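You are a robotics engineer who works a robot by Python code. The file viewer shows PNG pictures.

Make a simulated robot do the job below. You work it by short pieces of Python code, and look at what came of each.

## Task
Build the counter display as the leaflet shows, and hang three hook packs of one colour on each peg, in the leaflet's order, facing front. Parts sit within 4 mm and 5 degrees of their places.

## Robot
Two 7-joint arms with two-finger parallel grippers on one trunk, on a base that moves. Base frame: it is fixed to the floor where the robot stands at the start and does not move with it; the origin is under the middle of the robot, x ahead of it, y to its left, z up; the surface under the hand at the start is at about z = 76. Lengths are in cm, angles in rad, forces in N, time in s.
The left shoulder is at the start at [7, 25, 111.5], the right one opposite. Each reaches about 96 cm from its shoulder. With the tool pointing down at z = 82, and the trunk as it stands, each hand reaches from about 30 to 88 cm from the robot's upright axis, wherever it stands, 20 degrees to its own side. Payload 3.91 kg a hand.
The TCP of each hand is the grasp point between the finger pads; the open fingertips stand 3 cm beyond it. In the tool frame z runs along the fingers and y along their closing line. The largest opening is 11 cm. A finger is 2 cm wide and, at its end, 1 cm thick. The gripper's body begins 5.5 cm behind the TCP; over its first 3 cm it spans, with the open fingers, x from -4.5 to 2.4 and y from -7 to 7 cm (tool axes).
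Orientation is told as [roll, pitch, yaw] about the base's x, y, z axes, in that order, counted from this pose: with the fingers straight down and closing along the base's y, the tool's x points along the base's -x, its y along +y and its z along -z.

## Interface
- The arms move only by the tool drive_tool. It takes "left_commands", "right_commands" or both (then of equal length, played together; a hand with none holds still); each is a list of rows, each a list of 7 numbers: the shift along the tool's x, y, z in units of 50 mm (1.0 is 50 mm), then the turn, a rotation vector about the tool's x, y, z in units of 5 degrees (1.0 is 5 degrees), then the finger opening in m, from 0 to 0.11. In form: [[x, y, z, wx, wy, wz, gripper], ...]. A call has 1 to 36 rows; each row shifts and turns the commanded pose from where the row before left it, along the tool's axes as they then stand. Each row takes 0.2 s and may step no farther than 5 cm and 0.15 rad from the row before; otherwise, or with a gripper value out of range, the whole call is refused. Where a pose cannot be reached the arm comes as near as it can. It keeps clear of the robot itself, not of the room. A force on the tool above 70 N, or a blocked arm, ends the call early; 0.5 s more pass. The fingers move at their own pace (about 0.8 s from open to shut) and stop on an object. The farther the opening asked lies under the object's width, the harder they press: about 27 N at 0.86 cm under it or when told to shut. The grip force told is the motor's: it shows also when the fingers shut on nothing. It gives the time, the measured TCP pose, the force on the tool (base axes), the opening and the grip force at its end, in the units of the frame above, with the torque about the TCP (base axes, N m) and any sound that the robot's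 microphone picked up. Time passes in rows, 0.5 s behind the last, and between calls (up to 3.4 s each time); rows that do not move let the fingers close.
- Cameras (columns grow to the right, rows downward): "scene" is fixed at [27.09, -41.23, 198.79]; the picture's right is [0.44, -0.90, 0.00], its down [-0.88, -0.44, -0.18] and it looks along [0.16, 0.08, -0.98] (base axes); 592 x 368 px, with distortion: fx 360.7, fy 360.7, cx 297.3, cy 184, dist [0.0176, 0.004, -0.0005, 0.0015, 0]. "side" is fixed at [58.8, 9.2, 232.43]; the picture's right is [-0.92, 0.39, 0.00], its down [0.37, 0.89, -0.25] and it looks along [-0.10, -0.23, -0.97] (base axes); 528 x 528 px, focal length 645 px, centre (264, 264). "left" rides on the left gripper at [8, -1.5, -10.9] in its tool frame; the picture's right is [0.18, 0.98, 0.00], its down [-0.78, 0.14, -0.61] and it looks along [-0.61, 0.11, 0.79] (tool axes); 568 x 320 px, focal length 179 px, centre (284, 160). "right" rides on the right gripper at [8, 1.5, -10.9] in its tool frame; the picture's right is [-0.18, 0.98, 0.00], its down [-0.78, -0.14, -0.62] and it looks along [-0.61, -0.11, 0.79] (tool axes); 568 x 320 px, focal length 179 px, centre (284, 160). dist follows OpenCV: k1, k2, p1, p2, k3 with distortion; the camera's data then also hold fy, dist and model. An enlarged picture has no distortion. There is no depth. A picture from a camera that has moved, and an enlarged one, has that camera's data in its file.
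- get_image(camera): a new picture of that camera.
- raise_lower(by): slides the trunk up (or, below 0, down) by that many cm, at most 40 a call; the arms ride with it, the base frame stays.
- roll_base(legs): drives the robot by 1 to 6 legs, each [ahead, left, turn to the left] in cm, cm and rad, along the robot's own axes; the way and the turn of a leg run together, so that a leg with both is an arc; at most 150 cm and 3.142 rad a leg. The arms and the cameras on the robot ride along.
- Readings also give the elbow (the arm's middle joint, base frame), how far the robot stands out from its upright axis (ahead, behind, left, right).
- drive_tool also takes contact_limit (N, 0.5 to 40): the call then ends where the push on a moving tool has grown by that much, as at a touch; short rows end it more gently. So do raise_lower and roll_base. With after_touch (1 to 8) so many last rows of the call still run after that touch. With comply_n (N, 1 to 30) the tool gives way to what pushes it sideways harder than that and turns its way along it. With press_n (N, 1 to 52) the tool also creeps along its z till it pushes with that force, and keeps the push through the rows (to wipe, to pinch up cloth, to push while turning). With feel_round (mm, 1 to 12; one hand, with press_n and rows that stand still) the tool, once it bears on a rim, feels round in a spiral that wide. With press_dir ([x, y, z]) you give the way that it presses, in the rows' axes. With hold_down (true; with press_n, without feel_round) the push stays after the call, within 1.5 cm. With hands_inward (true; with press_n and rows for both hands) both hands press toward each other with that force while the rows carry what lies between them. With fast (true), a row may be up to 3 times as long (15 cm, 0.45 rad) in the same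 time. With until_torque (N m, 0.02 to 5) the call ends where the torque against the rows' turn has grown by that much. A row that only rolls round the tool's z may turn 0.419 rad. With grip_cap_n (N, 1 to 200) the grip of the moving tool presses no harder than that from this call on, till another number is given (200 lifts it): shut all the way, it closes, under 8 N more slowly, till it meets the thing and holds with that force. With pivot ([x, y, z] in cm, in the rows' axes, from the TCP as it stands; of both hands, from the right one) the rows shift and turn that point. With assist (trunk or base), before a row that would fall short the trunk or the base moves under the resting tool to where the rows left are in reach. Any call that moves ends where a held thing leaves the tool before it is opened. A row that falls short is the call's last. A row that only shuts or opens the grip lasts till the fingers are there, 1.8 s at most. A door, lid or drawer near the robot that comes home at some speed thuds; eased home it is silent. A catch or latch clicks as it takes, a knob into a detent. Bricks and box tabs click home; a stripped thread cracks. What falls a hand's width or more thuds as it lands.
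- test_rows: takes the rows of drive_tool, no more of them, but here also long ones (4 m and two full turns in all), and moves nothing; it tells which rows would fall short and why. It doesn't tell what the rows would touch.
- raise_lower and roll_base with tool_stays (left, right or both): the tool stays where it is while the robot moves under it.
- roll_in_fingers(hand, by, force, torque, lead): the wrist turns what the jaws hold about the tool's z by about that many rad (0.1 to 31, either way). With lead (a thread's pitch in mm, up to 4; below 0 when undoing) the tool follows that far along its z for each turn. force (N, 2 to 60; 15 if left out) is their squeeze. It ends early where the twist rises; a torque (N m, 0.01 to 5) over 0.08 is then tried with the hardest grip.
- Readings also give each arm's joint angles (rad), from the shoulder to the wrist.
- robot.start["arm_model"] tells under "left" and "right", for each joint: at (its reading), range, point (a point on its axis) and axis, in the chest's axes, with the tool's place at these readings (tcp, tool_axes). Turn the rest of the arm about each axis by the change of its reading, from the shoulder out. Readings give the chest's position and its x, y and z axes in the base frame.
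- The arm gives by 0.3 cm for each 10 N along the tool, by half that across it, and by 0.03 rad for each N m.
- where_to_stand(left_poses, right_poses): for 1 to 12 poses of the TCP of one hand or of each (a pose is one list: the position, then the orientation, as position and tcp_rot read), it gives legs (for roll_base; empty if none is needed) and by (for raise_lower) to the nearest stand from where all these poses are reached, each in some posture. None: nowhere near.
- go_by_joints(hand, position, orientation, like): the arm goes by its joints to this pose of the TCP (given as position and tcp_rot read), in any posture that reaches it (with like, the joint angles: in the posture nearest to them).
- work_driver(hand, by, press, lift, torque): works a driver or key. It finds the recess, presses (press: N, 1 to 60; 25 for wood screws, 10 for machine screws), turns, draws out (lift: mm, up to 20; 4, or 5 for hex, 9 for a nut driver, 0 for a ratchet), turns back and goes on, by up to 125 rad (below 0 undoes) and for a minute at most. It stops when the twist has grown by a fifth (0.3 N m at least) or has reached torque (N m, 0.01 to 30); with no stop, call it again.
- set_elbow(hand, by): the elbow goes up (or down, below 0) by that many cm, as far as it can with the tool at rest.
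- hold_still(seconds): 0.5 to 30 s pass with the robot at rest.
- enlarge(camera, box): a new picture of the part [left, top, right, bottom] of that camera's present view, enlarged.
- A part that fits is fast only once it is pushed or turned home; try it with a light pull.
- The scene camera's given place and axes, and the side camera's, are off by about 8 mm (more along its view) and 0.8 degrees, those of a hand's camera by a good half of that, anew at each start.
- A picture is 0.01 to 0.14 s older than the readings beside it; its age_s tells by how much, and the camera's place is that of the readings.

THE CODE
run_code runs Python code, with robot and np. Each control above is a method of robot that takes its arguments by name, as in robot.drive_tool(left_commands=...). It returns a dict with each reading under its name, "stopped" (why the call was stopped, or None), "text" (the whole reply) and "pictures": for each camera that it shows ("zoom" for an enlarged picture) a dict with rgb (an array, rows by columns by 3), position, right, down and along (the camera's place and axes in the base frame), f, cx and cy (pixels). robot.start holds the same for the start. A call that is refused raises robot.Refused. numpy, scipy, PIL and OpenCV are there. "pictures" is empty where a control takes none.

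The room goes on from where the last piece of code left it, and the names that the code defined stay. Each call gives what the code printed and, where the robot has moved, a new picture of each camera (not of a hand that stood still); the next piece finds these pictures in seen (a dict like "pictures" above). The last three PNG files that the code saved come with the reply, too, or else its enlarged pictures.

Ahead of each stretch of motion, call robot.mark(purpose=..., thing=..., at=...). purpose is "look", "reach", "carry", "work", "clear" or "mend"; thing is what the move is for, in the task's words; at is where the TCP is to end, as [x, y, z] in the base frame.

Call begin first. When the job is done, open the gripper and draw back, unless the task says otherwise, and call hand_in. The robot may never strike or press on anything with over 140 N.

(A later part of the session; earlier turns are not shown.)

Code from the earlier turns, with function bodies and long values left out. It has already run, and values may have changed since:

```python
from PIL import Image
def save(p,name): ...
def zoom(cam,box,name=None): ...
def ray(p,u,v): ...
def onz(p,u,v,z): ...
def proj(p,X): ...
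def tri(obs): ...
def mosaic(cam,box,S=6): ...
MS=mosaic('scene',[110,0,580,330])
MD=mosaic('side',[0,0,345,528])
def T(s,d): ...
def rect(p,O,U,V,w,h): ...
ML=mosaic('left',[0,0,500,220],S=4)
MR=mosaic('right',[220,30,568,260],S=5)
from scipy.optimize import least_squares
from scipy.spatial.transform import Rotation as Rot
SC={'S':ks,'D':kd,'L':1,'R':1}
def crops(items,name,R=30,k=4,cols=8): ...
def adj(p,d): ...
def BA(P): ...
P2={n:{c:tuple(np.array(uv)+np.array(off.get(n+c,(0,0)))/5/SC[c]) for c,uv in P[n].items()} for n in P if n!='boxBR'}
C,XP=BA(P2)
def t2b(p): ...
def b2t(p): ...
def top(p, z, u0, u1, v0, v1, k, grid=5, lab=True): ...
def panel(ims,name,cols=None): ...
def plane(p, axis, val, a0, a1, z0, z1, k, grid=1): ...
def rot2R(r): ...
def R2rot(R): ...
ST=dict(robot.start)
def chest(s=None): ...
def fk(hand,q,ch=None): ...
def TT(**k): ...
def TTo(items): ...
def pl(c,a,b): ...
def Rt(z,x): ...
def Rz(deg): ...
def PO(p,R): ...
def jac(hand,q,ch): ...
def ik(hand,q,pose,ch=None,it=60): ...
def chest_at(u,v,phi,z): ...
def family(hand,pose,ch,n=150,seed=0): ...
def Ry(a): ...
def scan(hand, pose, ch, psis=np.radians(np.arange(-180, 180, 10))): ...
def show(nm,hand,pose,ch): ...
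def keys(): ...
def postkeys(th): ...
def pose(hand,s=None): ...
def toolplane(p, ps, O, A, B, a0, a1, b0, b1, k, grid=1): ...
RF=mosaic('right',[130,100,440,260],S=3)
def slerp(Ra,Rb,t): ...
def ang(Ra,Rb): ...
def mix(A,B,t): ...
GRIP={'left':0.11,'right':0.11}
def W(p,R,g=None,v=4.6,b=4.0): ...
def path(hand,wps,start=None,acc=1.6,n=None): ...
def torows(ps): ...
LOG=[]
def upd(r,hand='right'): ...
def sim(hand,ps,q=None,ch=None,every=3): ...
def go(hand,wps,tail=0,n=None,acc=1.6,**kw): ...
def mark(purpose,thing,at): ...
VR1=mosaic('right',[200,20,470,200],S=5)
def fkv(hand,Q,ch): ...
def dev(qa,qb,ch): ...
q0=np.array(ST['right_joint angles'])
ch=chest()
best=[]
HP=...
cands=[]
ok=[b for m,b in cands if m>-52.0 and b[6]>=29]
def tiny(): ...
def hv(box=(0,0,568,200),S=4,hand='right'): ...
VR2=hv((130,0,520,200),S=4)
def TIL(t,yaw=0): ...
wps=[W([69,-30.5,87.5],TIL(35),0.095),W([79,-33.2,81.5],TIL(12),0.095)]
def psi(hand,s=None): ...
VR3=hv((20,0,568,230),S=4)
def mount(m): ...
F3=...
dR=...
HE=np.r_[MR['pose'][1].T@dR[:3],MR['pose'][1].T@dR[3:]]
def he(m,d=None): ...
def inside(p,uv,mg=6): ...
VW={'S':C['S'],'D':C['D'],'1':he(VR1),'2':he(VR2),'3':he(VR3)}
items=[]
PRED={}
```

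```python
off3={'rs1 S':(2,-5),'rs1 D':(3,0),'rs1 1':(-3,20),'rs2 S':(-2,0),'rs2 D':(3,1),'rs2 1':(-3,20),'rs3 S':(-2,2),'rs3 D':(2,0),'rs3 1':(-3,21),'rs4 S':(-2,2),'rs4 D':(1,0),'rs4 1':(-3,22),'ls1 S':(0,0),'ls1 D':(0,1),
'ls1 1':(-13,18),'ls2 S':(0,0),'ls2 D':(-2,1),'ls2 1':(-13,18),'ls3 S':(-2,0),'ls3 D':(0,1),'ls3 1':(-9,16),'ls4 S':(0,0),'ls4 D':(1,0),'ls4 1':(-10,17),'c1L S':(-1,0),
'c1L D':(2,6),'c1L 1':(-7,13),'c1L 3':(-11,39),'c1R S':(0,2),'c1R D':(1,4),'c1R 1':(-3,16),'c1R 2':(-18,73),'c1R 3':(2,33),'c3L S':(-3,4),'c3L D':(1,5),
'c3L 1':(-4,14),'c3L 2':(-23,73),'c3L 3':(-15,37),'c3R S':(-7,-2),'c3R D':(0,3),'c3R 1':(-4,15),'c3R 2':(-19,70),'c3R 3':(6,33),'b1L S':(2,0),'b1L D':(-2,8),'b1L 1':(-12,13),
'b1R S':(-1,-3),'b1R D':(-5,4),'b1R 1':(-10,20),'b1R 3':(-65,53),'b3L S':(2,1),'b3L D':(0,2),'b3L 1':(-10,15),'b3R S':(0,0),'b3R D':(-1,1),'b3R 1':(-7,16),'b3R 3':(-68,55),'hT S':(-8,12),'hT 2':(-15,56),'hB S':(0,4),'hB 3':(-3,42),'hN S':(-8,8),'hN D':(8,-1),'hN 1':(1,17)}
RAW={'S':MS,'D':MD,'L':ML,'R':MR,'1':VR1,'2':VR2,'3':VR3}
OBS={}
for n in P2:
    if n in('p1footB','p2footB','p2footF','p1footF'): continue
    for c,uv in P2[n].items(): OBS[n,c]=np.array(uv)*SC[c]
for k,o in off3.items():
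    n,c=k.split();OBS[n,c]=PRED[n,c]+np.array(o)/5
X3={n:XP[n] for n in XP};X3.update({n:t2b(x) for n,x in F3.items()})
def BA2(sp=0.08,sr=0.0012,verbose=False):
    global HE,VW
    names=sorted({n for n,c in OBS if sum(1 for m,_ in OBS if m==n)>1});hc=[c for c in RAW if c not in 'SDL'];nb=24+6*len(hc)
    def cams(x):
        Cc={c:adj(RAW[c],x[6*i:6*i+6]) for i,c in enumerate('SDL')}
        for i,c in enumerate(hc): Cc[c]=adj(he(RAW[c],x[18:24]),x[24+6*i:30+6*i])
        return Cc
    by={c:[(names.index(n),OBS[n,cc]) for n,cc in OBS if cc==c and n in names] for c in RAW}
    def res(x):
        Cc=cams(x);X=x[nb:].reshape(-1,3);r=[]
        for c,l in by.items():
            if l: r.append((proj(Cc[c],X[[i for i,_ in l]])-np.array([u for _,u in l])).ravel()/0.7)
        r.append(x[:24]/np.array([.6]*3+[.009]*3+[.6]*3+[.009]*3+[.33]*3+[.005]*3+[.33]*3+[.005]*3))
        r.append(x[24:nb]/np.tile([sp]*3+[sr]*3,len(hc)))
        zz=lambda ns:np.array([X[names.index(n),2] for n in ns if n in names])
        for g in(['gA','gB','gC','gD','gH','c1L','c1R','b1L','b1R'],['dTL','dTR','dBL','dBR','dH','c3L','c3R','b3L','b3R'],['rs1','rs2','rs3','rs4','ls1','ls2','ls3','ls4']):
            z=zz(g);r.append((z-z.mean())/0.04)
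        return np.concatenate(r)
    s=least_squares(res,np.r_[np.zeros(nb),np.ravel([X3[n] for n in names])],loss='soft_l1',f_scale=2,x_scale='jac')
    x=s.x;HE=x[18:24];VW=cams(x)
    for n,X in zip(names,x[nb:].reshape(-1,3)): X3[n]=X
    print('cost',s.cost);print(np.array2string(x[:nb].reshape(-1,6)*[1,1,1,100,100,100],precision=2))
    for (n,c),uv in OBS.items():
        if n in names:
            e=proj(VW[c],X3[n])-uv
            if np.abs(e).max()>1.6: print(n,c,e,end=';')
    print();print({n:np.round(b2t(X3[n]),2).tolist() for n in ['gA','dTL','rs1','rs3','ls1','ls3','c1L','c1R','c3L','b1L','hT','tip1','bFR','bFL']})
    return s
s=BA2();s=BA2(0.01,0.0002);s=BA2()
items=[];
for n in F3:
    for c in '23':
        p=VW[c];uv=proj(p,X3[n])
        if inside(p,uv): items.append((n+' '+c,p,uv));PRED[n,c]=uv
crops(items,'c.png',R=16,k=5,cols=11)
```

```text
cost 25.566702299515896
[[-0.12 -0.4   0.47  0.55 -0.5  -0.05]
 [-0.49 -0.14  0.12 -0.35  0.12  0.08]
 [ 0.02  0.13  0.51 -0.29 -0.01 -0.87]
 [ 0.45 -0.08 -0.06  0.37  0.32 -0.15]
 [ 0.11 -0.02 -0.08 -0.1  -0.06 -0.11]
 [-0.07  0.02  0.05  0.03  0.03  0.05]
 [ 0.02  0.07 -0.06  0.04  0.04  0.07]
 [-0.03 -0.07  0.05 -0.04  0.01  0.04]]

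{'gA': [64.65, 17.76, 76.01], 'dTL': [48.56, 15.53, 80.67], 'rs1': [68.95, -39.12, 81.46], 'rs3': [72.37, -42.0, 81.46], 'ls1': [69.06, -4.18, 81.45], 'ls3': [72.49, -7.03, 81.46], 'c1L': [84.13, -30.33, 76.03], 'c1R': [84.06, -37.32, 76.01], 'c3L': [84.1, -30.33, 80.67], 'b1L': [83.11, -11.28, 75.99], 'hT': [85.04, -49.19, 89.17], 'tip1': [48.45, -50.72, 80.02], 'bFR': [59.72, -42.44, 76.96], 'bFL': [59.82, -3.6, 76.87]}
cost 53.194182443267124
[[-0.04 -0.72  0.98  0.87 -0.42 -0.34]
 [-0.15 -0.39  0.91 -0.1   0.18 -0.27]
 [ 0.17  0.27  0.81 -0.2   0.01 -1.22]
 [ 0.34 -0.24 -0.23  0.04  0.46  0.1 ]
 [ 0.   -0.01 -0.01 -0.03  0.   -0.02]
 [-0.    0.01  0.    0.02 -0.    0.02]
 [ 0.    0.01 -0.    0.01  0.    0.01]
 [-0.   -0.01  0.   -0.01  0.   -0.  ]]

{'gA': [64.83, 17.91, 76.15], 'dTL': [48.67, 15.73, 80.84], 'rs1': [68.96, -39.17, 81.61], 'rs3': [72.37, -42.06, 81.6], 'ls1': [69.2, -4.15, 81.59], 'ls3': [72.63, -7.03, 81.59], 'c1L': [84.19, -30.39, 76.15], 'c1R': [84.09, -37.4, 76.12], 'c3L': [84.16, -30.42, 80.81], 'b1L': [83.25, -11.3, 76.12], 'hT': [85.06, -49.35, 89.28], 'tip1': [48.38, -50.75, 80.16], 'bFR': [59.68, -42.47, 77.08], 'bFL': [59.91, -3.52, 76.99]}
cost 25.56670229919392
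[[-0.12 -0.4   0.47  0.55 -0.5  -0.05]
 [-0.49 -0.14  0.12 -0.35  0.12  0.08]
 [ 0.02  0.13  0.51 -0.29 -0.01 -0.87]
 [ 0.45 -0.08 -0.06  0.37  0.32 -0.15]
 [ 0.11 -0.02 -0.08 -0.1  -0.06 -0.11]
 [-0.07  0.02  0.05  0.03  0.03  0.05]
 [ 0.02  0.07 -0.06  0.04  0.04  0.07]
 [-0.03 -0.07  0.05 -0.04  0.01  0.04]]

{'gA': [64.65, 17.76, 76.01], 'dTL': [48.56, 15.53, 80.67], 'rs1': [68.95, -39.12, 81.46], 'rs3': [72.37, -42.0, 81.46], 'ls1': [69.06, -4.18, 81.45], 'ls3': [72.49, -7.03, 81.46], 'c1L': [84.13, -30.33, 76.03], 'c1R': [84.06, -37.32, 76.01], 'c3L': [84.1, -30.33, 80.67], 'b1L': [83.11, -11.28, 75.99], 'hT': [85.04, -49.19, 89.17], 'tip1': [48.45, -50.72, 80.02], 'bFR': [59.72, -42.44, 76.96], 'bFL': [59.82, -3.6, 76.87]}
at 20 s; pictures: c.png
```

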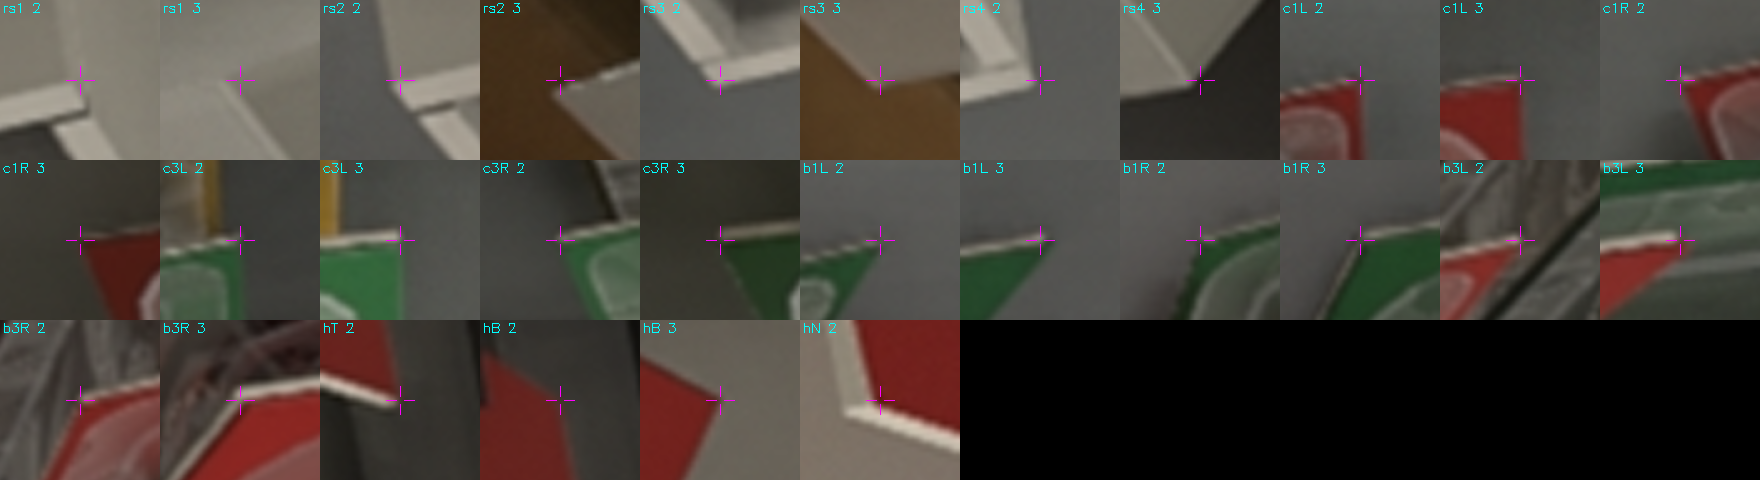

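```python
for k,o in {'rs1 2':(-2,5),'rs1 3':(-22,2),'rs2 2':(-10,4),'rs2 3':(-7,13),'rs3 2':(-6,6),'rs3 3':(-5,7),'rs4 2':(-6,4),'rs4 3':(-7,5),'c1L 2':(1,0),'b1L 2':(0,2),'b1L 3':(8,1),'b1R 2':(0,1),'b3L 2':(2,2),'b3L 3':(3,-1),'b3R 2':(0,2),'hB 2':(-2,0),'hN 2':(-8,7)}.items():
    n,c=k.split();OBS[n,c]=PRED[n,c]+np.array(o)/5
s=BA2()
C.update({c:VW[c] for c in 'SDLR'})
cv=(b2t(X3['c1L'])[1]+b2t(X3['c1R'])[1])/2;cu=b2t(X3['c1L'])[0]+4.8
print(cu,cv)
r=go('right',[W([cu,cv,79.7],TIL(0,-0.5),0.086,v=3)])
RF['pose']=pose('right',robot.start)
RFc=he(RF);ps=RF['pose']
panel([toolplane(RFc,ps,[0,5.5,0],[1,0,0],[0,0,1],-3,3,-1,5,60),toolplane(RFc,ps,[0,-5.5,0],[1,0,0],[0,0,1],-3,3,-1,5,60)],'a.png')
```

```text
cost 28.517824687284755
[[-0.16 -0.42  0.45  0.57 -0.48  0.04]
 [-0.55 -0.12  0.1  -0.35  0.15  0.16]
 [-0.07  0.15  0.51 -0.29  0.   -0.79]
 [ 0.52 -0.04 -0.05  0.44  0.27 -0.19]
 [ 0.1  -0.03 -0.07 -0.1  -0.06 -0.1 ]
 [-0.07  0.01  0.04  0.04  0.06  0.07]
 [ 0.03  0.1  -0.06  0.02  0.03  0.06]
 [-0.03 -0.08  0.05 -0.04 -0.    0.01]]

{'gA': [64.55, 17.76, 76.01], 'dTL': [48.47, 15.52, 80.66], 'rs1': [68.88, -39.1, 81.48], 'rs3': [72.32, -41.99, 81.46], 'ls1': [68.98, -4.18, 81.45], 'ls3': [72.41, -7.03, 81.45], 'c1L': [84.07, -30.3, 76.02], 'c1R': [84.0, -37.3, 76.01], 'c3L': [84.04, -30.31, 80.67], 'b1L': [83.03, -11.27, 76.01], 'hT': [85.01, -49.16, 89.15], 'tip1': [48.42, -50.73, 80.0], 'bFR': [59.67, -42.44, 76.97], 'bFL': [59.74, -3.6, 76.87]}
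88.86807963639573 -33.7987494661287
t 21.5 stop: None | right [ 88.81 -33.77  79.71] z [-0.001, 0.0, -1.0] x [-1.0, 0.003, 0.001] gap 8.6 grip 0.1 F [0.55 0.23 0.3 ]
   q [ 0.83  0.95 -0.47  0.82  0.96 -1.6   0.02] elbow [ 51.04 -32.86  99.03] chest [  5.86   9.92 113.71] {"right joints allow a turn about the tool's z of": [3.142, -2.967]}
   rows 5 err [-0.06  0.03  0.01] 0.006
at 22 s; pictures: scene, right, side, a.png
```

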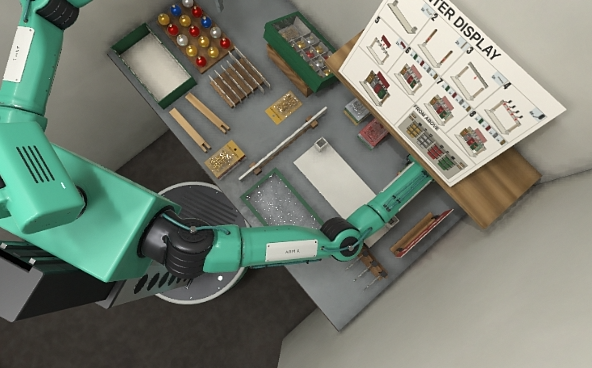

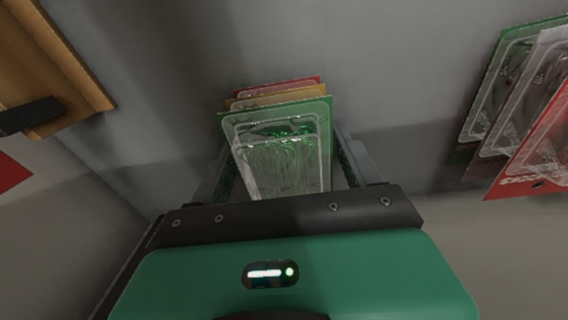

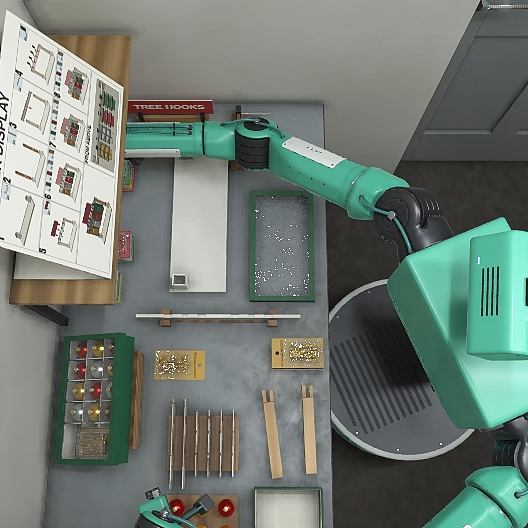

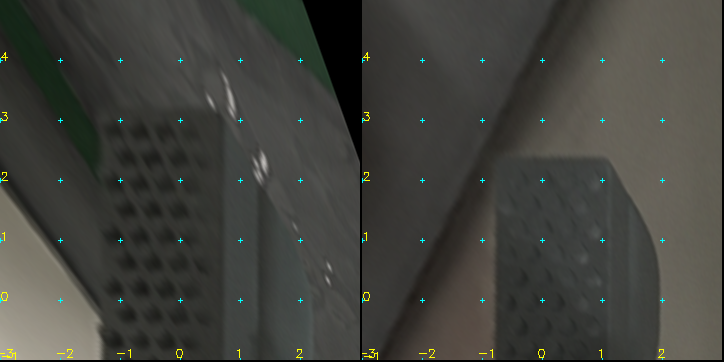

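```python
def zrows(d,step,g): 
    n=int(np.ceil(abs(d)/step));return [[0,0,d/n/5,0,0,0,g]]*n
r=upd(robot.drive_tool(right_commands=zrows(1.2,0.15,0.086),contact_limit=3))
print(r['text'][-400:])
```

```text
t 23.5 stop: stopped in row 7 (right hand): the force on the tool changed by as much as was asked; the commanded pose now lies on the row's line, as far along as the tool got | right [ 88.9  -33.84  79.11] z [-0.001, 0.0, -1.0] x [-1.0, 0.003, 0.001] gap 8.6 grip 0.1 F [0.54 0.01 0.  ]
   q [ 0.84  0.94 -0.47  0.79  0.96 -1.59  0.01] elbow [ 51.3  -32.32  98.83] chest [  5.85   9.92 113.71] {"right joints allow a turn about the tool's z of": [3.142, -2.967], 'stopped in row 7 (right hand)': "the force on the tool changed by as much as was asked; the commanded pose now lies on the row's line, as far along as the tool got"}
travel left (down, up): [-57.3, 36.7]
robot x, y, heading: [8.77, 7.07, -0.004]
stands out: [77.4, 29.0, 43.6, 78.4]
chest position: [9.21, 6.91, 113.71]
chest axes: [[1.0, 0.0001, -0.0044], [-0.0001, 1.0, 0.0016], [0.0044, -0.0016, 1.0]]
stopped in row 7 (right hand): the force on the tool changed by as much as was asked; the commanded pose now lies on the row's line, as far along as the tool got
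at 23 s; pictures: scene, right, side
```

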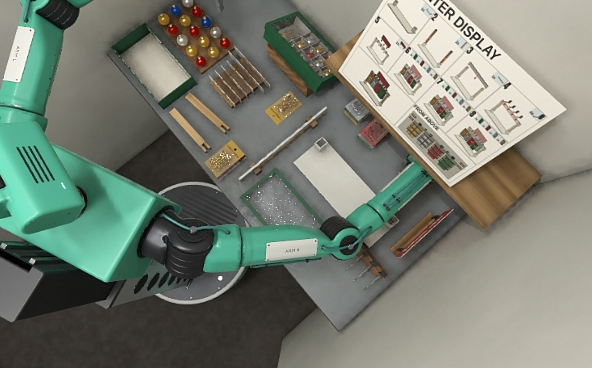

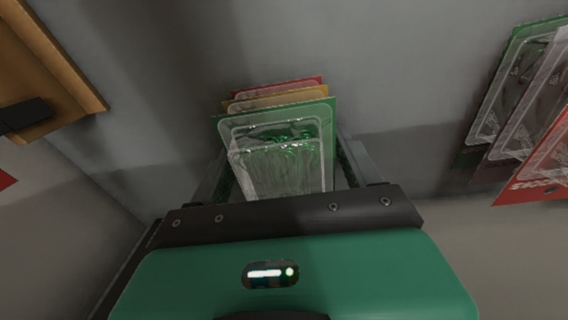

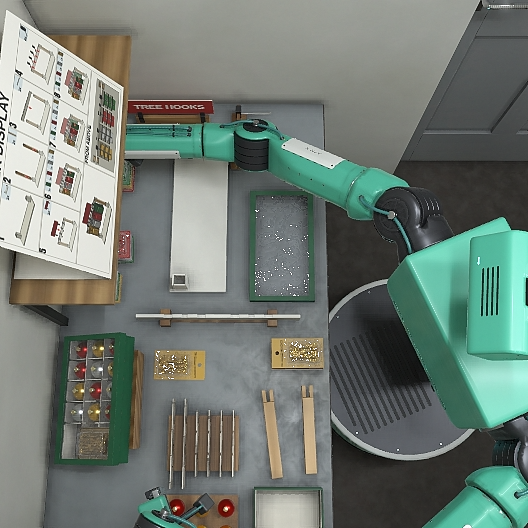

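```python
r=upd(robot.drive_tool(right_commands=[[0,0,0,0,0,0,0.086]]*3+[[0,0,0,0,0,0,0.0]]*6,press_n=4,grip_cap_n=8))
GRIP['right']=0.0
mark('carry','right-hand stack of hook packs',[41,-39,78.9])
p,R=pose('right');p=b2t(p)
go('right',[W(p+[0,0,1.8],None,v=0.8)],tail=2)
z=zoom('right',[190,50,380,157]);save(z,'a.png')
```

```text
t 26.4 stop: None | right [ 88.88 -33.85  79.09] z [0.0, 0.0, -1.0] x [-1.0, 0.004, 0.0] gap 6.99 grip 7.5 F [-1.07  0.75  4.  ]
   q [ 0.84  0.94 -0.47  0.79  0.96 -1.58  0.01] elbow [ 51.35 -32.35  98.82] chest [  5.81   9.89 113.78] {'left_mean force': [0.02, 0.06, -0.04], 'right_mean force': [-0.2, 0.55, 3.84], "right joints allow a turn about the tool's z of": [3.142, -2.967]}
t 27.5 stop: None | right [ 89.02 -33.75  80.48] z [-0.002, 0.001, -1.0] x [-1.0, 0.004, 0.002] gap 6.99 grip 7.0 F [ 0.16 -0.91 -0.7 ]
   q [ 0.85  0.95 -0.47  0.82  0.96 -1.62  0.02] elbow [ 51.43 -32.7   99.44] chest [  5.97   9.83 113.74] {'left_mean force': [0.07, -0.24, 0.18], 'right_mean force': [0.17, -0.06, -0.49], "right joints allow a turn about the tool's z of": [3.142, -2.967]}
   rows 5 err [ 0.15  0.09 -0.41] 0.002
at 28 s; pictures: scene, right, side, a.png
```

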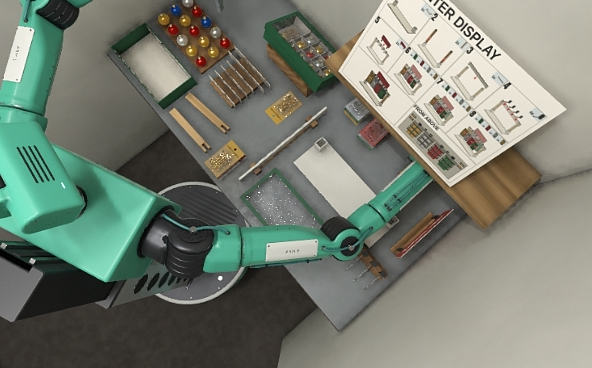

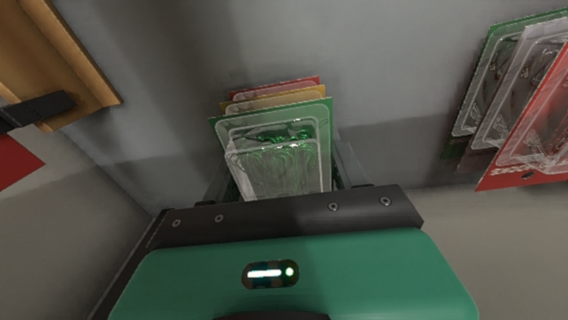

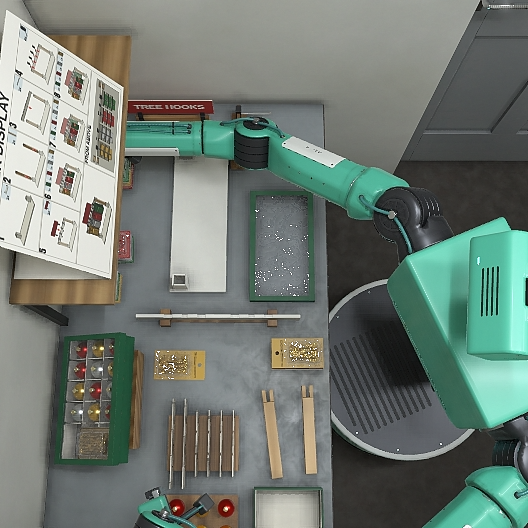

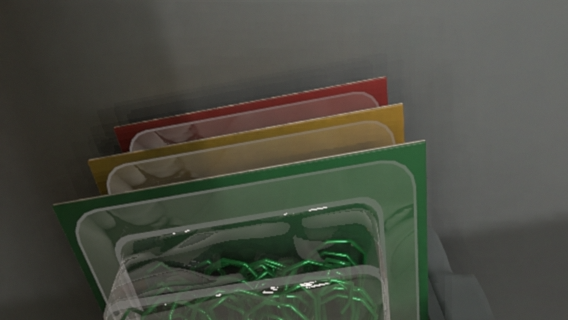

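```python
def chz(z):
    c=chest();p=c[0].copy();p[2]=z;return p,c[1]
def elb(nm,ps,z,psis=(50,60,70,80,90,100)):
    r=scan('right',ps,chz(z),np.radians(psis))
    if r is None: print(nm,z,'out');return
    print(nm,z,' '.join('%d:%s m%.2f'%(a,np.round(e).astype(int).tolist(),m) for a,e,m in zip(psis,r[1],r[0][0][1])))
for z in(114,121,126,131):
    elb('Fhi',PO([41.5,-36.5,86],TIL(0,-90)),z);elb('F',PO([41.5,-36.5,79],TIL(0,-90)),z);elb('mid',PO([57,-33,86],TIL(0,-45)),z)
print([psi('right',s) for s in LOG[-5:]])
```

```text
Fhi 114 50:[9, -38, 87] m-0.09 60:[7, -41, 92] m0.06 70:[6, -44, 97] m0.11 80:[6, -46, 103] m-0.07 90:[6, -47, 109] m-0.26 100:[8, -48, 114] m-0.46
F 114 50:[7, -34, 85] m0.05 60:[5, -38, 89] m0.17 70:[5, -41, 94] m0.18 80:[5, -44, 99] m0.03 90:[6, -47, 105] m-0.13 100:[8, -48, 110] m-0.31
mid 114 50:[25, -42, 89] m-0.04 60:[24, -45, 93] m0.09 70:[24, -48, 98] m0.24 80:[24, -49, 104] m0.19 90:[25, -50, 109] m-0.11 100:[26, -51, 114] m-0.50
Fhi 121 50:[7, -34, 92] m0.05 60:[5, -38, 96] m0.17 70:[5, -41, 101] m0.18 80:[5, -44, 106] m0.03 90:[6, -47, 112] m-0.13 100:[8, -48, 117] m-0.31
F 121 50:[6, -31, 91] m0.20 60:[5, -35, 94] m0.31 70:[5, -39, 99] m0.24 80:[5, -43, 103] m0.11 90:[7, -46, 108] m-0.02 100:[9, -48, 113] m-0.16
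mid 121 50:[22, -40, 93] m0.08 60:[22, -43, 97] m0.20 70:[22, -46, 102] m0.34 80:[23, -48, 107] m0.32 90:[25, -50, 112] m0.11 100:[27, -50, 117] m-0.19
Fhi 126 50:[6, -32, 96] m0.15 60:[5, -36, 100] m0.27 70:[5, -40, 104] m0.22 80:[5, -43, 109] m0.09 90:[7, -46, 114] m-0.05 100:[9, -48, 119] m-0.20
F 126 50:[5, -30, 95] m0.31 60:[5, -34, 98] m0.39 70:[5, -38, 102] m0.28 80:[6, -42, 106] m0.17 90:[8, -45, 110] m0.07 100:[10, -47, 115] m-0.05
mid 126 50:[21, -38, 97] m0.18 60:[21, -42, 101] m0.29 70:[22, -45, 105] m0.41 80:[23, -47, 110] m0.40 90:[25, -49, 114] m0.25 100:[27, -50, 119] m0.04
Fhi 131 50:[5, -30, 100] m0.26 60:[5, -35, 104] m0.36 70:[5, -39, 108] m0.26 80:[6, -42, 112] m0.15 90:[7, -45, 116] m0.03 100:[10, -48, 121] m-0.09
F 131 50:[5, -28, 99] m0.42 60:[5, -33, 102] m0.42 70:[5, -37, 105] m0.33 80:[6, -41, 109] m0.24 90:[8, -44, 113] m0.15 100:[11, -47, 117] m0.06
mid 131 50:[20, -37, 101] m0.28 60:[21, -41, 104] m0.38 70:[22, -44, 108] m0.49 80:[23, -46, 112] m0.48 90:[25, -48, 117] m0.38 100:[28, -49, 121] m0.26
[np.float64(81.0), np.float64(58.00000000000001), np.float64(57.00000000000001), np.float64(57.00000000000001), np.float64(58.00000000000001)]
at 28 s; pictures: none, as the robot has not moved
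```

```python
go('right',[W([86,-33.5,81.2],None,v=3,b=1.5),W([71,-32.3,81.4],None,v=3)],acc=1.0)
h=ST['robot x, y, heading'][2];d=Rot.from_euler('z',-h).as_matrix()[:2,:2]@t2b([0,5,0])[:2]
upd(robot.raise_lower(by=7))
upd(robot.roll_base(legs=[[float(d[0]),float(d[1]),0.0]]))
print(ST['robot x, y, heading'],b2t(ST['left_elbow']))
```

```text
t 30.3 stop: None | right [ 70.82 -32.37  81.34] z [-0.002, 0.001, -1.0] x [-1.0, 0.004, 0.002] gap 6.99 grip 6.8 F [ 0.14  0.71 -1.1 ]
   q [-0.26  1.49  0.    1.65  1.47 -1.32  0.48] elbow [ 37.7  -47.25 109.9 ] chest [  5.75   9.8  113.7 ] {"right joints allow a turn about the tool's z of": [2.793, -3.491]}
   rows 8 err [-0.18 -0.07 -0.06] 0.000
t 31.8 stop: None | right [ 70.79 -32.16  88.56] z [-0.002, 0.001, -1.0] x [-1.0, 0.004, 0.002] gap 6.99 grip 6.8 F [ 0.88  0.48 -0.9 ]
   q [-0.27  1.49  0.01  1.65  1.47 -1.31  0.48] elbow [ 37.67 -47.1  117.15] chest [  5.84   9.87 120.78] {}
t 33.3 stop: None | right [ 70.64 -27.22  88.37] z [-0.002, 0.001, -1.0] x [-1.0, 0.004, 0.002] gap 6.99 grip 7.3 F [ 0.   0.  -0.4]
   q [-0.26  1.49  0.    1.65  1.47 -1.32  0.48] elbow [ 37.9  -42.47 117.19] chest [  5.75  14.83 120.77] {}
[10.33, 11.94, -0.003] [ 33.34  65.2  124.43]
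at 33 s; pictures: scene, right, left, side
```

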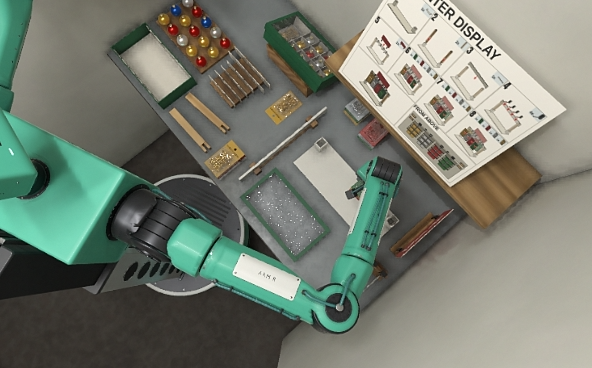

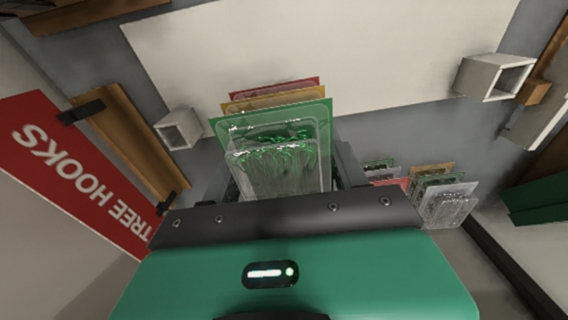

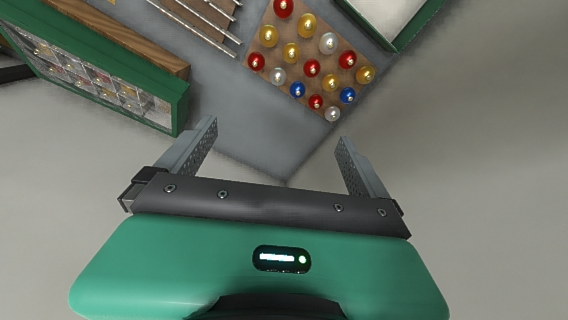

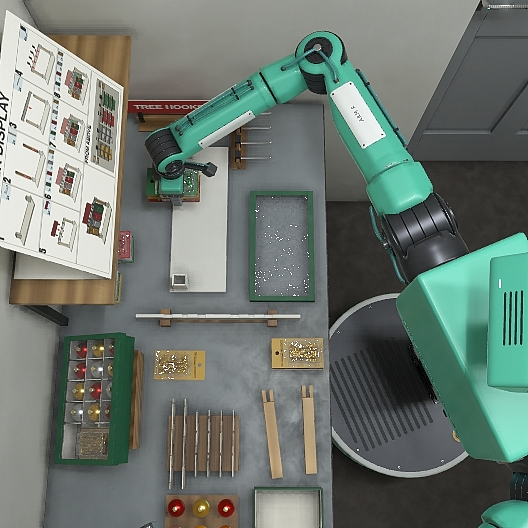

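```python
FP=np.array([41.5,-36.8])
mark('carry','right-hand stack of hook packs',[*FP,79])
r=go('right',[W([52,-31,87],TIL(0,-60),v=4),W([*FP,85.5],TIL(0,-90),v=4,b=3),W([*FP,79.45],None,v=2)],acc=1.0)
if r and not r['stopped']:
    upd(robot.drive_tool(right_commands=zrows(0.9,0.15,0.0),contact_limit=3))
```

```text
t 38.0 stop: None | right [ 41.62 -36.86  79.47] z [-0.005, -0.001, -1.0] x [0.002, 1.0, -0.001] gap 6.99 grip 6.8 F [ 0.97 -0.25 -0.7 ]
   q [-0.89  0.47  0.93  2.06  0.92 -1.62  1.53] elbow [  4.54 -33.63  97.84] chest [  5.63  14.85 120.7 ] {"right joints allow a turn about the tool's z of": [1.92, -4.712]}
   rows 18 err [ 0.12 -0.06  0.02] 0.005
t 39.7 stop: stopped in row 6 (right hand): the force on the tool changed by as much as was asked; the commanded pose now lies on the row's line, as far along as the tool got | right [ 41.61 -36.77  78.99] z [-0.003, -0.001, -1.0] x [0.002, 1.0, -0.001] gap 6.99 grip 7.1 F [ 0.03 -0.85  1.3 ]
   q [-0.88  0.47  0.92  2.05  0.91 -1.62  1.53] elbow [  4.34 -33.72  97.68] chest [  5.59  14.86 120.69] {"right joints allow a turn about the tool's z of": [1.92, -4.712], 'stopped in row 6 (right hand)': "the force on the tool changed by as much as was asked; the commanded pose now lies on the row's line, as far along as the tool got"}
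at 40 s; pictures: scene, right, side
```

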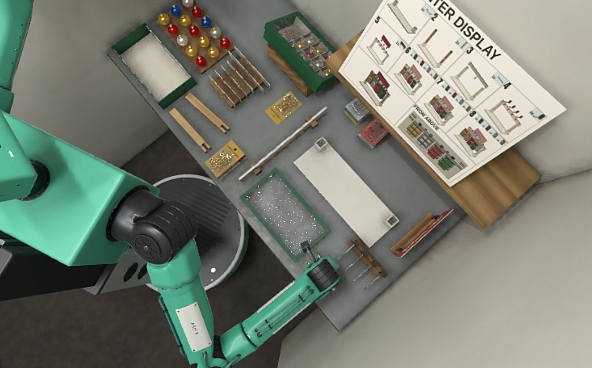

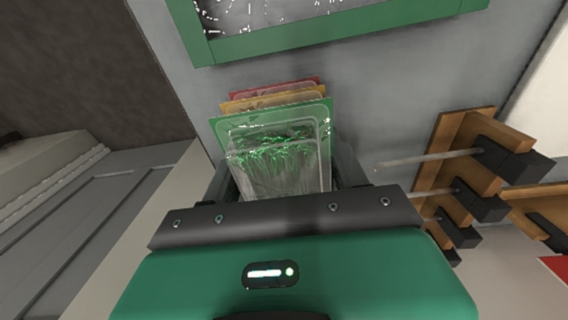

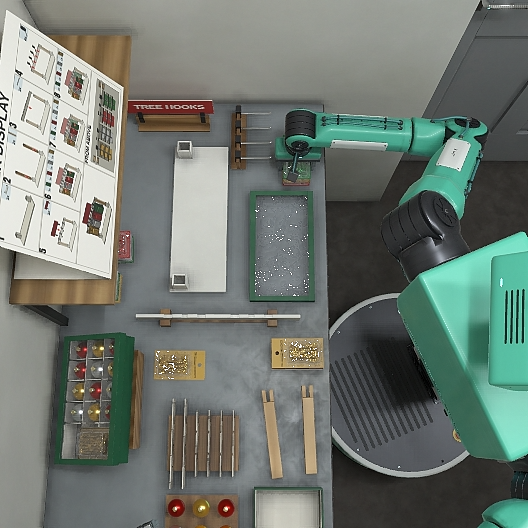

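```python
VR4=hv((140,0,568,280),S=4)
mark('clear','first stack of hook packs',[*FP,88])
upd(robot.drive_tool(right_commands=[[0,0,0,0,0,0,0.084]]));GRIP['right']=0.084
bL,bR=b2t(X3['b1L']),b2t(X3['b1R']);yb=np.degrees(np.arctan2(bR[0]-bL[0],bL[1]-bR[1]));cb=(bL+bR)/2+4.8*np.array([np.cos(np.radians(yb)),np.sin(np.radians(yb)),0]);print(yb,cb)
go('right',[W([*FP,88.5],None,b=2),W([60,-20,93],TIL(15,-15),0.088)])
mark('reach','middle stack of hook packs',[cb[0],cb[1],79])
upd(robot.raise_lower(by=-6))
r=go('right',[W([71,-15.5,83],TIL(18,yb),0.088),W([80,cb[1]-0.3,80.5],TIL(6,yb),0.088,v=3.5),W([cb[0],cb[1],79.5],TIL(0,yb),0.086,v=3)])
save(VR4,'a.png')
```

```text
t 40.3 stop: None | right [ 41.68 -36.59  79.04] z [-0.003, -0.001, -1.0] x [0.002, 1.0, -0.001] gap 8.37 grip 0.1 F [-0.26  0.11  1.1 ]
   q [-0.88  0.47  0.92  2.05  0.91 -1.62  1.53] elbow [  4.43 -33.4   97.67] chest [  5.61  14.87 120.69] {'left_mean force': [-0.38, -0.09, 0.0], 'right_mean force': [-0.73, -0.05, 0.58], "right joints allow a turn about the tool's z of": [1.92, -4.712]}
2.565647576588854 [ 87.99 -14.54  76.  ]
t 44.1 stop: None | right [ 59.87 -20.17  93.08] z [0.251, -0.066, -0.966] x [-0.933, 0.25, -0.26] gap 8.85 grip 0.0 F [ 0.22 -0.02  0.  ]
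   q [-0.75  1.15  0.68  2.24  1.03 -1.52  1.03] elbow [ 26.9  -43.49 108.88] chest [  5.56  14.79 120.83] {"right joints allow a turn about the tool's z of": [2.269, -4.014]}
   rows 14 err [-0.13 -0.17  0.08] 0.002
t 45.4 stop: None | right [ 59.91 -20.25  87.22] z [0.251, -0.066, -0.966] x [-0.933, 0.25, -0.26] gap 8.85 grip 0.2 F [-0.3  0.2  1.3]
   q [-0.77  1.16  0.69  2.24  1.04 -1.52  1.03] elbow [ 26.82 -43.22 103.03] chest [  5.67  14.82 114.67] {}
TEST: right hand would fall short: row 9, 10 (row 9: joint 1 at its end (1 is at the shoulder); short by 2.0 cm and 0.017 rad; another posture of the arm reaches the last pose; with assist the robot looks for a place from which the rows are in reach)
at 45 s; pictures: scene, right, left, side, a.png
```

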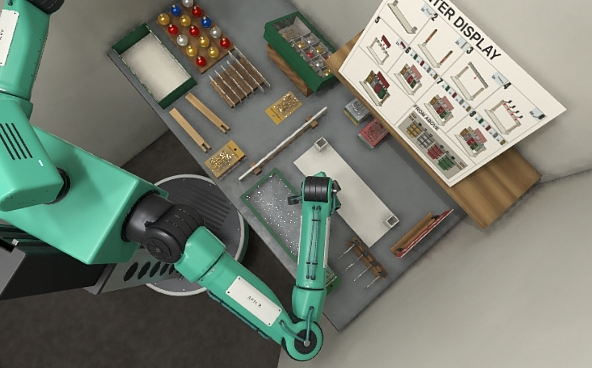

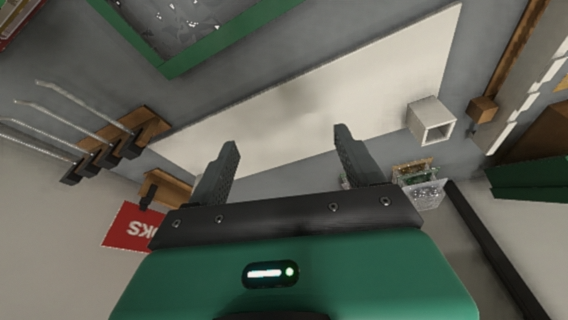

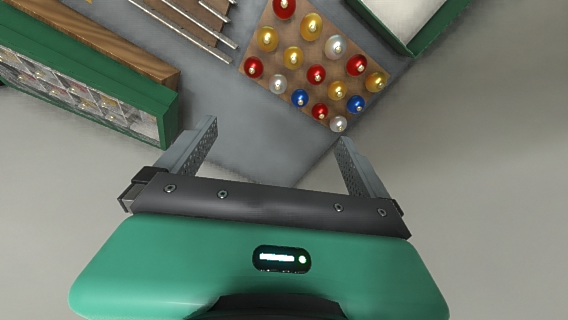

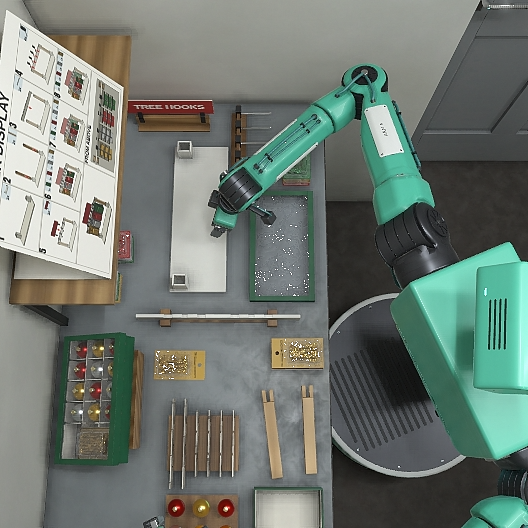

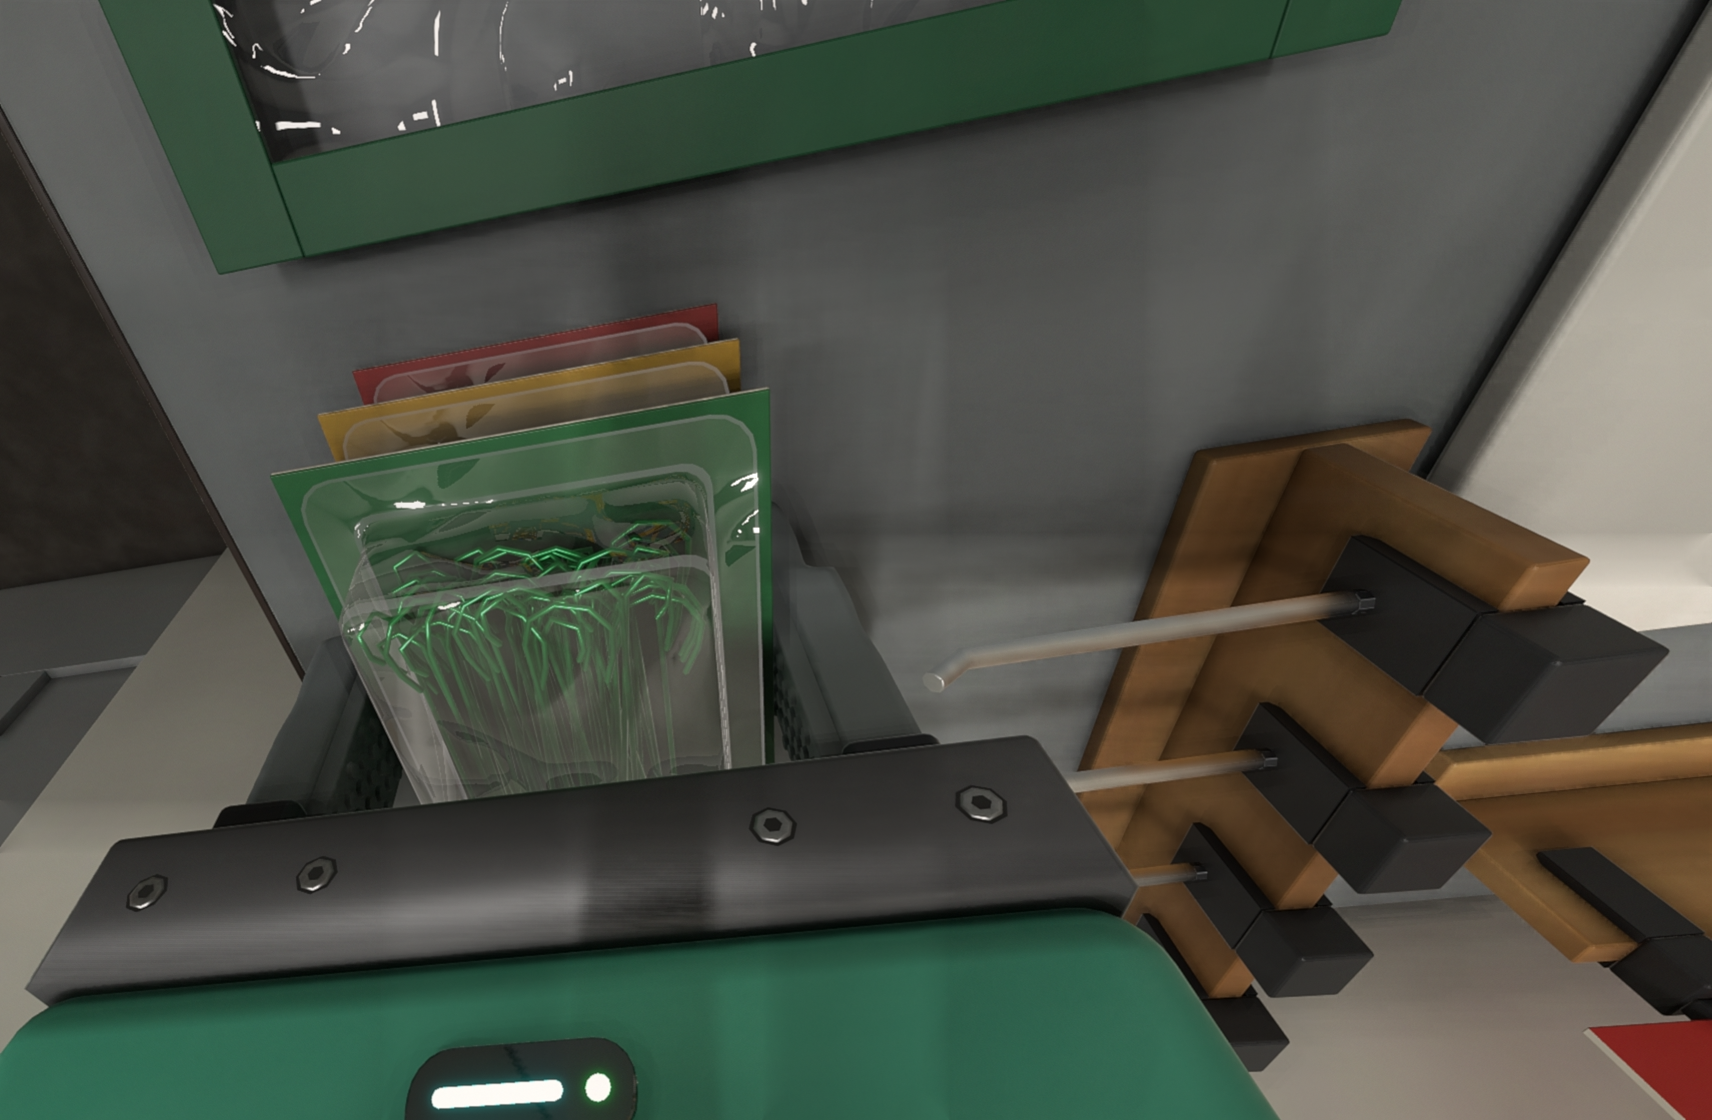

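```python
upd(robot.set_elbow(hand='right',by=-9));print(psi('right'))
full=[W([71,-15.5,83],TIL(22,yb),0.088),W([80,cb[1]-0.3,80.5],TIL(8,yb),0.088,v=3.5),W([cb[0],cb[1],79.5],TIL(0,yb),0.086,v=3)]
print(robot.test_rows(right_commands=torows(path('right',full)))['text'])
r=go('right',[W([71,-15.5,83],TIL(22,yb),0.088),W([78.5,cb[1]-0.3,80.5],TIL(10,yb),0.086,v=3.5)]);print(psi('right'))
```

```text
t 46.4 stop: None | right [ 59.75 -20.32  87.16] z [0.252, -0.064, -0.966] x [-0.933, 0.25, -0.26] gap 8.85 grip 0.1 F [ 0.08 -0.72  0.7 ]
   q [-0.5   0.98  0.58  2.24  0.94 -1.71  0.9 ] elbow [ 26.32 -40.08  95.49] chest [  5.62  14.88 114.86] {}
64.0
every row is in reach
t 48.4 stop: None | right [ 78.73 -14.96  80.49] z [0.176, 0.008, -0.984] x [-0.983, -0.047, -0.176] gap 8.63 grip 0.0 F [-0.15  0.37  0.3 ]
   q [ 0.35  0.99 -0.23  1.6   0.94 -1.57  0.49] elbow [ 42.67 -32.63  94.4 ] chest [  5.81  14.9  114.71] {"right joints allow a turn about the tool's z of": [4.014, -3.665]}
   rows 7 err [ 0.23 -0.12 -0.01] 0.004
61.0
at 48 s; pictures: scene, right, side
```

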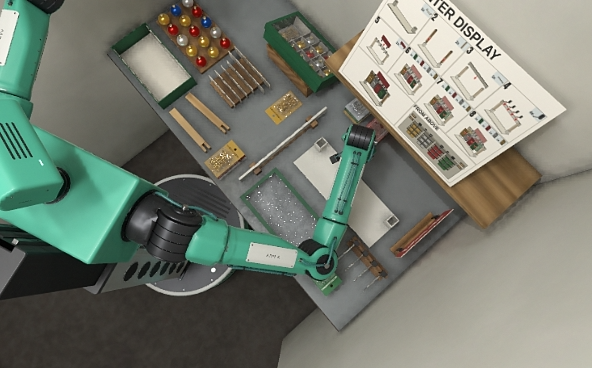

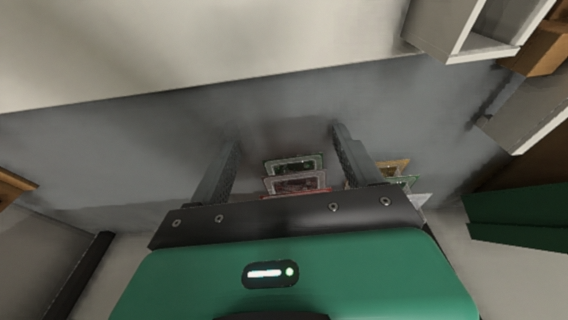

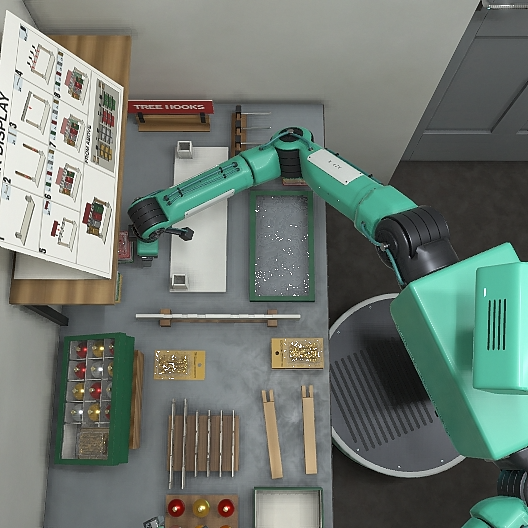

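```python
def grab_stack(c,yaw,at):
    r=go('right',[W([c[0],c[1],79.4],TIL(0,yaw),0.084,v=3)])
    if r is None or r['stopped']: return
    upd(robot.drive_tool(right_commands=zrows(0.9,0.15,0.084),contact_limit=3))
    upd(robot.drive_tool(right_commands=[[0,0,0,0,0,0,0.084]]*3+[[0,0,0,0,0,0,0.0]]*5,press_n=4,grip_cap_n=8));GRIP['right']=0.0
    mark('carry','stack of hook packs',at)
    p=b2t(pose('right')[0]);go('right',[W(p+[0,0,2.2],None,v=0.9)])
    save(zoom('right',[190,50,380,157]),'a.png')
M2=np.array([56.3,19.7]);M1=np.array([56.3,9.7])
grab_stack(cb,yb,[*M2,79])
```

```text
t 50.2 stop: None | right [ 88.04 -14.46  79.35] z [-0.007, -0.0, -1.0] x [-0.999, -0.044, 0.007] gap 8.63 grip 0.0 F [ 0.04 -0.09  0.5 ]
   q [ 0.78  0.8  -0.42  1.04  0.86 -1.69  0.24] elbow [ 51.66 -23.36  95.62] chest [  5.78  14.97 114.81] {"right joints allow a turn about the tool's z of": [3.491, -3.316]}
   rows 5 err [ 0.05  0.07 -0.05] 0.007
t 51.7 stop: stopped in row 5 (right hand): the force on the tool changed by as much as was asked; the commanded pose now lies on the row's line, as far along as the tool got | right [ 87.9  -14.44  78.95] z [-0.004, 0.001, -1.0] x [-0.999, -0.044, 0.004] gap 8.47 grip 0.7 F [0.02 0.22 2.1 ]
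   q [ 0.77  0.79 -0.42  1.04  0.86 -1.68  0.23] elbow [ 51.61 -23.3   95.17] chest [  5.76  14.98 114.81] {"right joints allow a turn about the tool's z of": [3.491, -3.316], 'stopped in row 5 (right hand)': "the force on the tool changed by as much as was asked; the commanded pose now lies on the row's line, as far along as the tool got"}
t 54.6 stop: None | right [ 87.9  -14.47  78.95] z [-0.004, 0.001, -1.0] x [-0.999, -0.044, 0.004] gap 6.97 grip 8.1 F [-2.25  0.47  3.3 ]
   q [ 0.77  0.79 -0.42  1.04  0.86 -1.68  0.23] elbow [ 51.81 -23.22  95.57] chest [  5.63  15.04 114.81] {'left_mean force': [0.02, -0.07, -0.02], 'right_mean force': [-0.92, 0.61, 3.61], "right joints allow a turn about the tool's z of": [3.491, -3.316]}
t 55.6 stop: None | right [ 87.85 -14.54  81.11] z [-0.004, 0.001, -1.0] x [-0.999, -0.044, 0.004] gap 6.97 grip 8.2 F [ 0.33 -1.05 -0.7 ]
   q [ 0.79  0.81 -0.41  1.07  0.87 -1.72  0.24] elbow [ 51.89 -23.51  96.01] chest [  5.82  15.   114.71] {"right joints allow a turn about the tool's z of": [3.491, -3.316]}
   rows 3 err [-0.05 -0.07 -0.04] 0.000
at 56 s; pictures: scene, right, side, a.png
```

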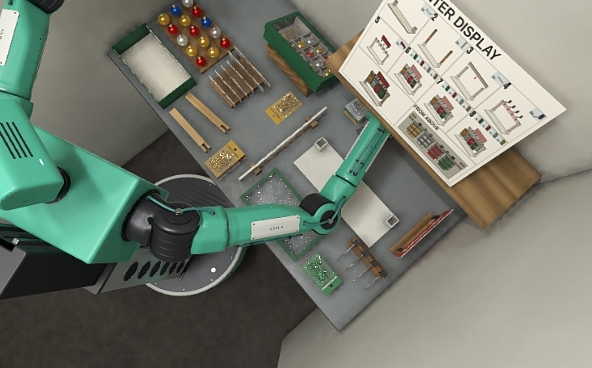

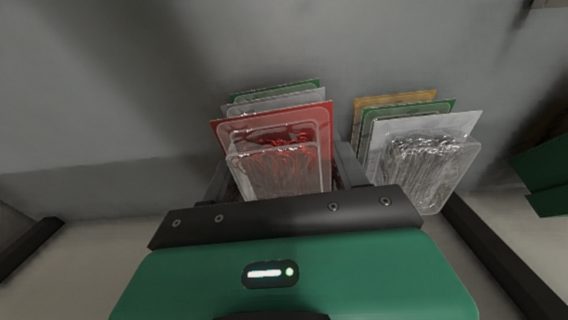

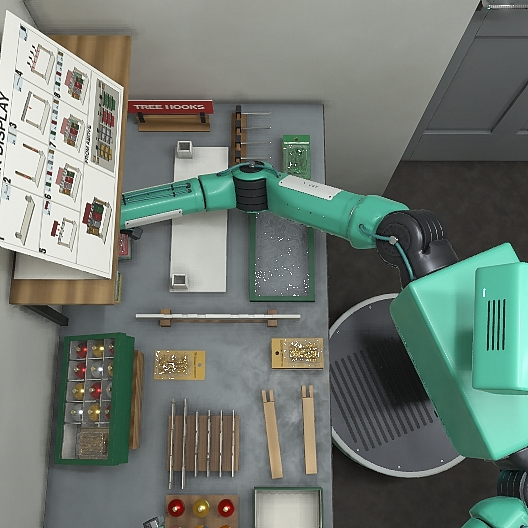

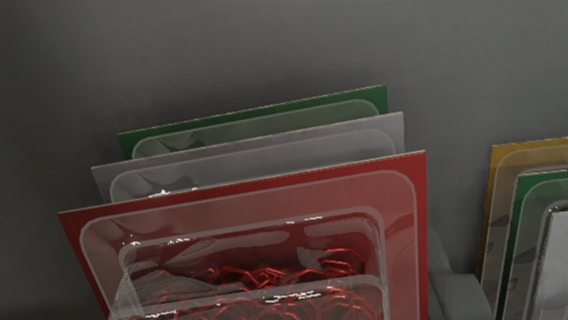

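```python
def put_stack(via,M):
    r=go('right',via+[W([56.5,2,86],TIL(0),v=4.2),W([*M,85.3],TIL(0),v=4,b=2.5),W([*M,79.4],None,v=2)],acc=1.1)
    if r and not r['stopped']:
        upd(robot.drive_tool(right_commands=zrows(0.9,0.15,0.0),contact_limit=3))
put_stack([W([72,-15,81.3],TIL(0,1),v=3.5,b=2.5),W([62,-12,85.5],TIL(0),v=4,b=3)],M2);print(psi('right'))
```

```text
t 60.1 stop: None | right [56.53 19.83 79.16] z [0.003, -0.003, -1.0] x [-1.0, 0.001, -0.003] gap 6.97 grip 7.8 F [ 0.06 -0.41 -1.4 ]
   q [ 0.86  0.65 -1.16  1.97  1.04 -1.72  1.55] elbow [ 53.23 -16.81  93.87] chest [  5.72  14.93 114.71] {"right joints allow a turn about the tool's z of": [1.571, -4.712]}
   rows 20 err [ 0.23  0.13 -0.24] 0.004
t 61.4 stop: stopped in row 4 (right hand): the force on the tool changed by as much as was asked; the commanded pose now lies on the row's line, as far along as the tool got | right [56.46 20.01 78.91] z [0.002, -0.002, -1.0] x [-1.0, -0.0, -0.002] gap 6.97 grip 7.7 F [ 0.06 -0.41  0.1 ]
   q [ 0.87  0.66 -1.17  1.97  1.04 -1.71  1.55] elbow [ 53.81 -17.05  93.88] chest [  5.65  15.   114.61] {"right joints allow a turn about the tool's z of": [1.571, -4.712], 'stopped in row 4 (right hand)': "the force on the tool changed by as much as was asked; the commanded pose now lies on the row's line, as far along as the tool got"}
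67.0
at 61 s; pictures: scene, right, side
```

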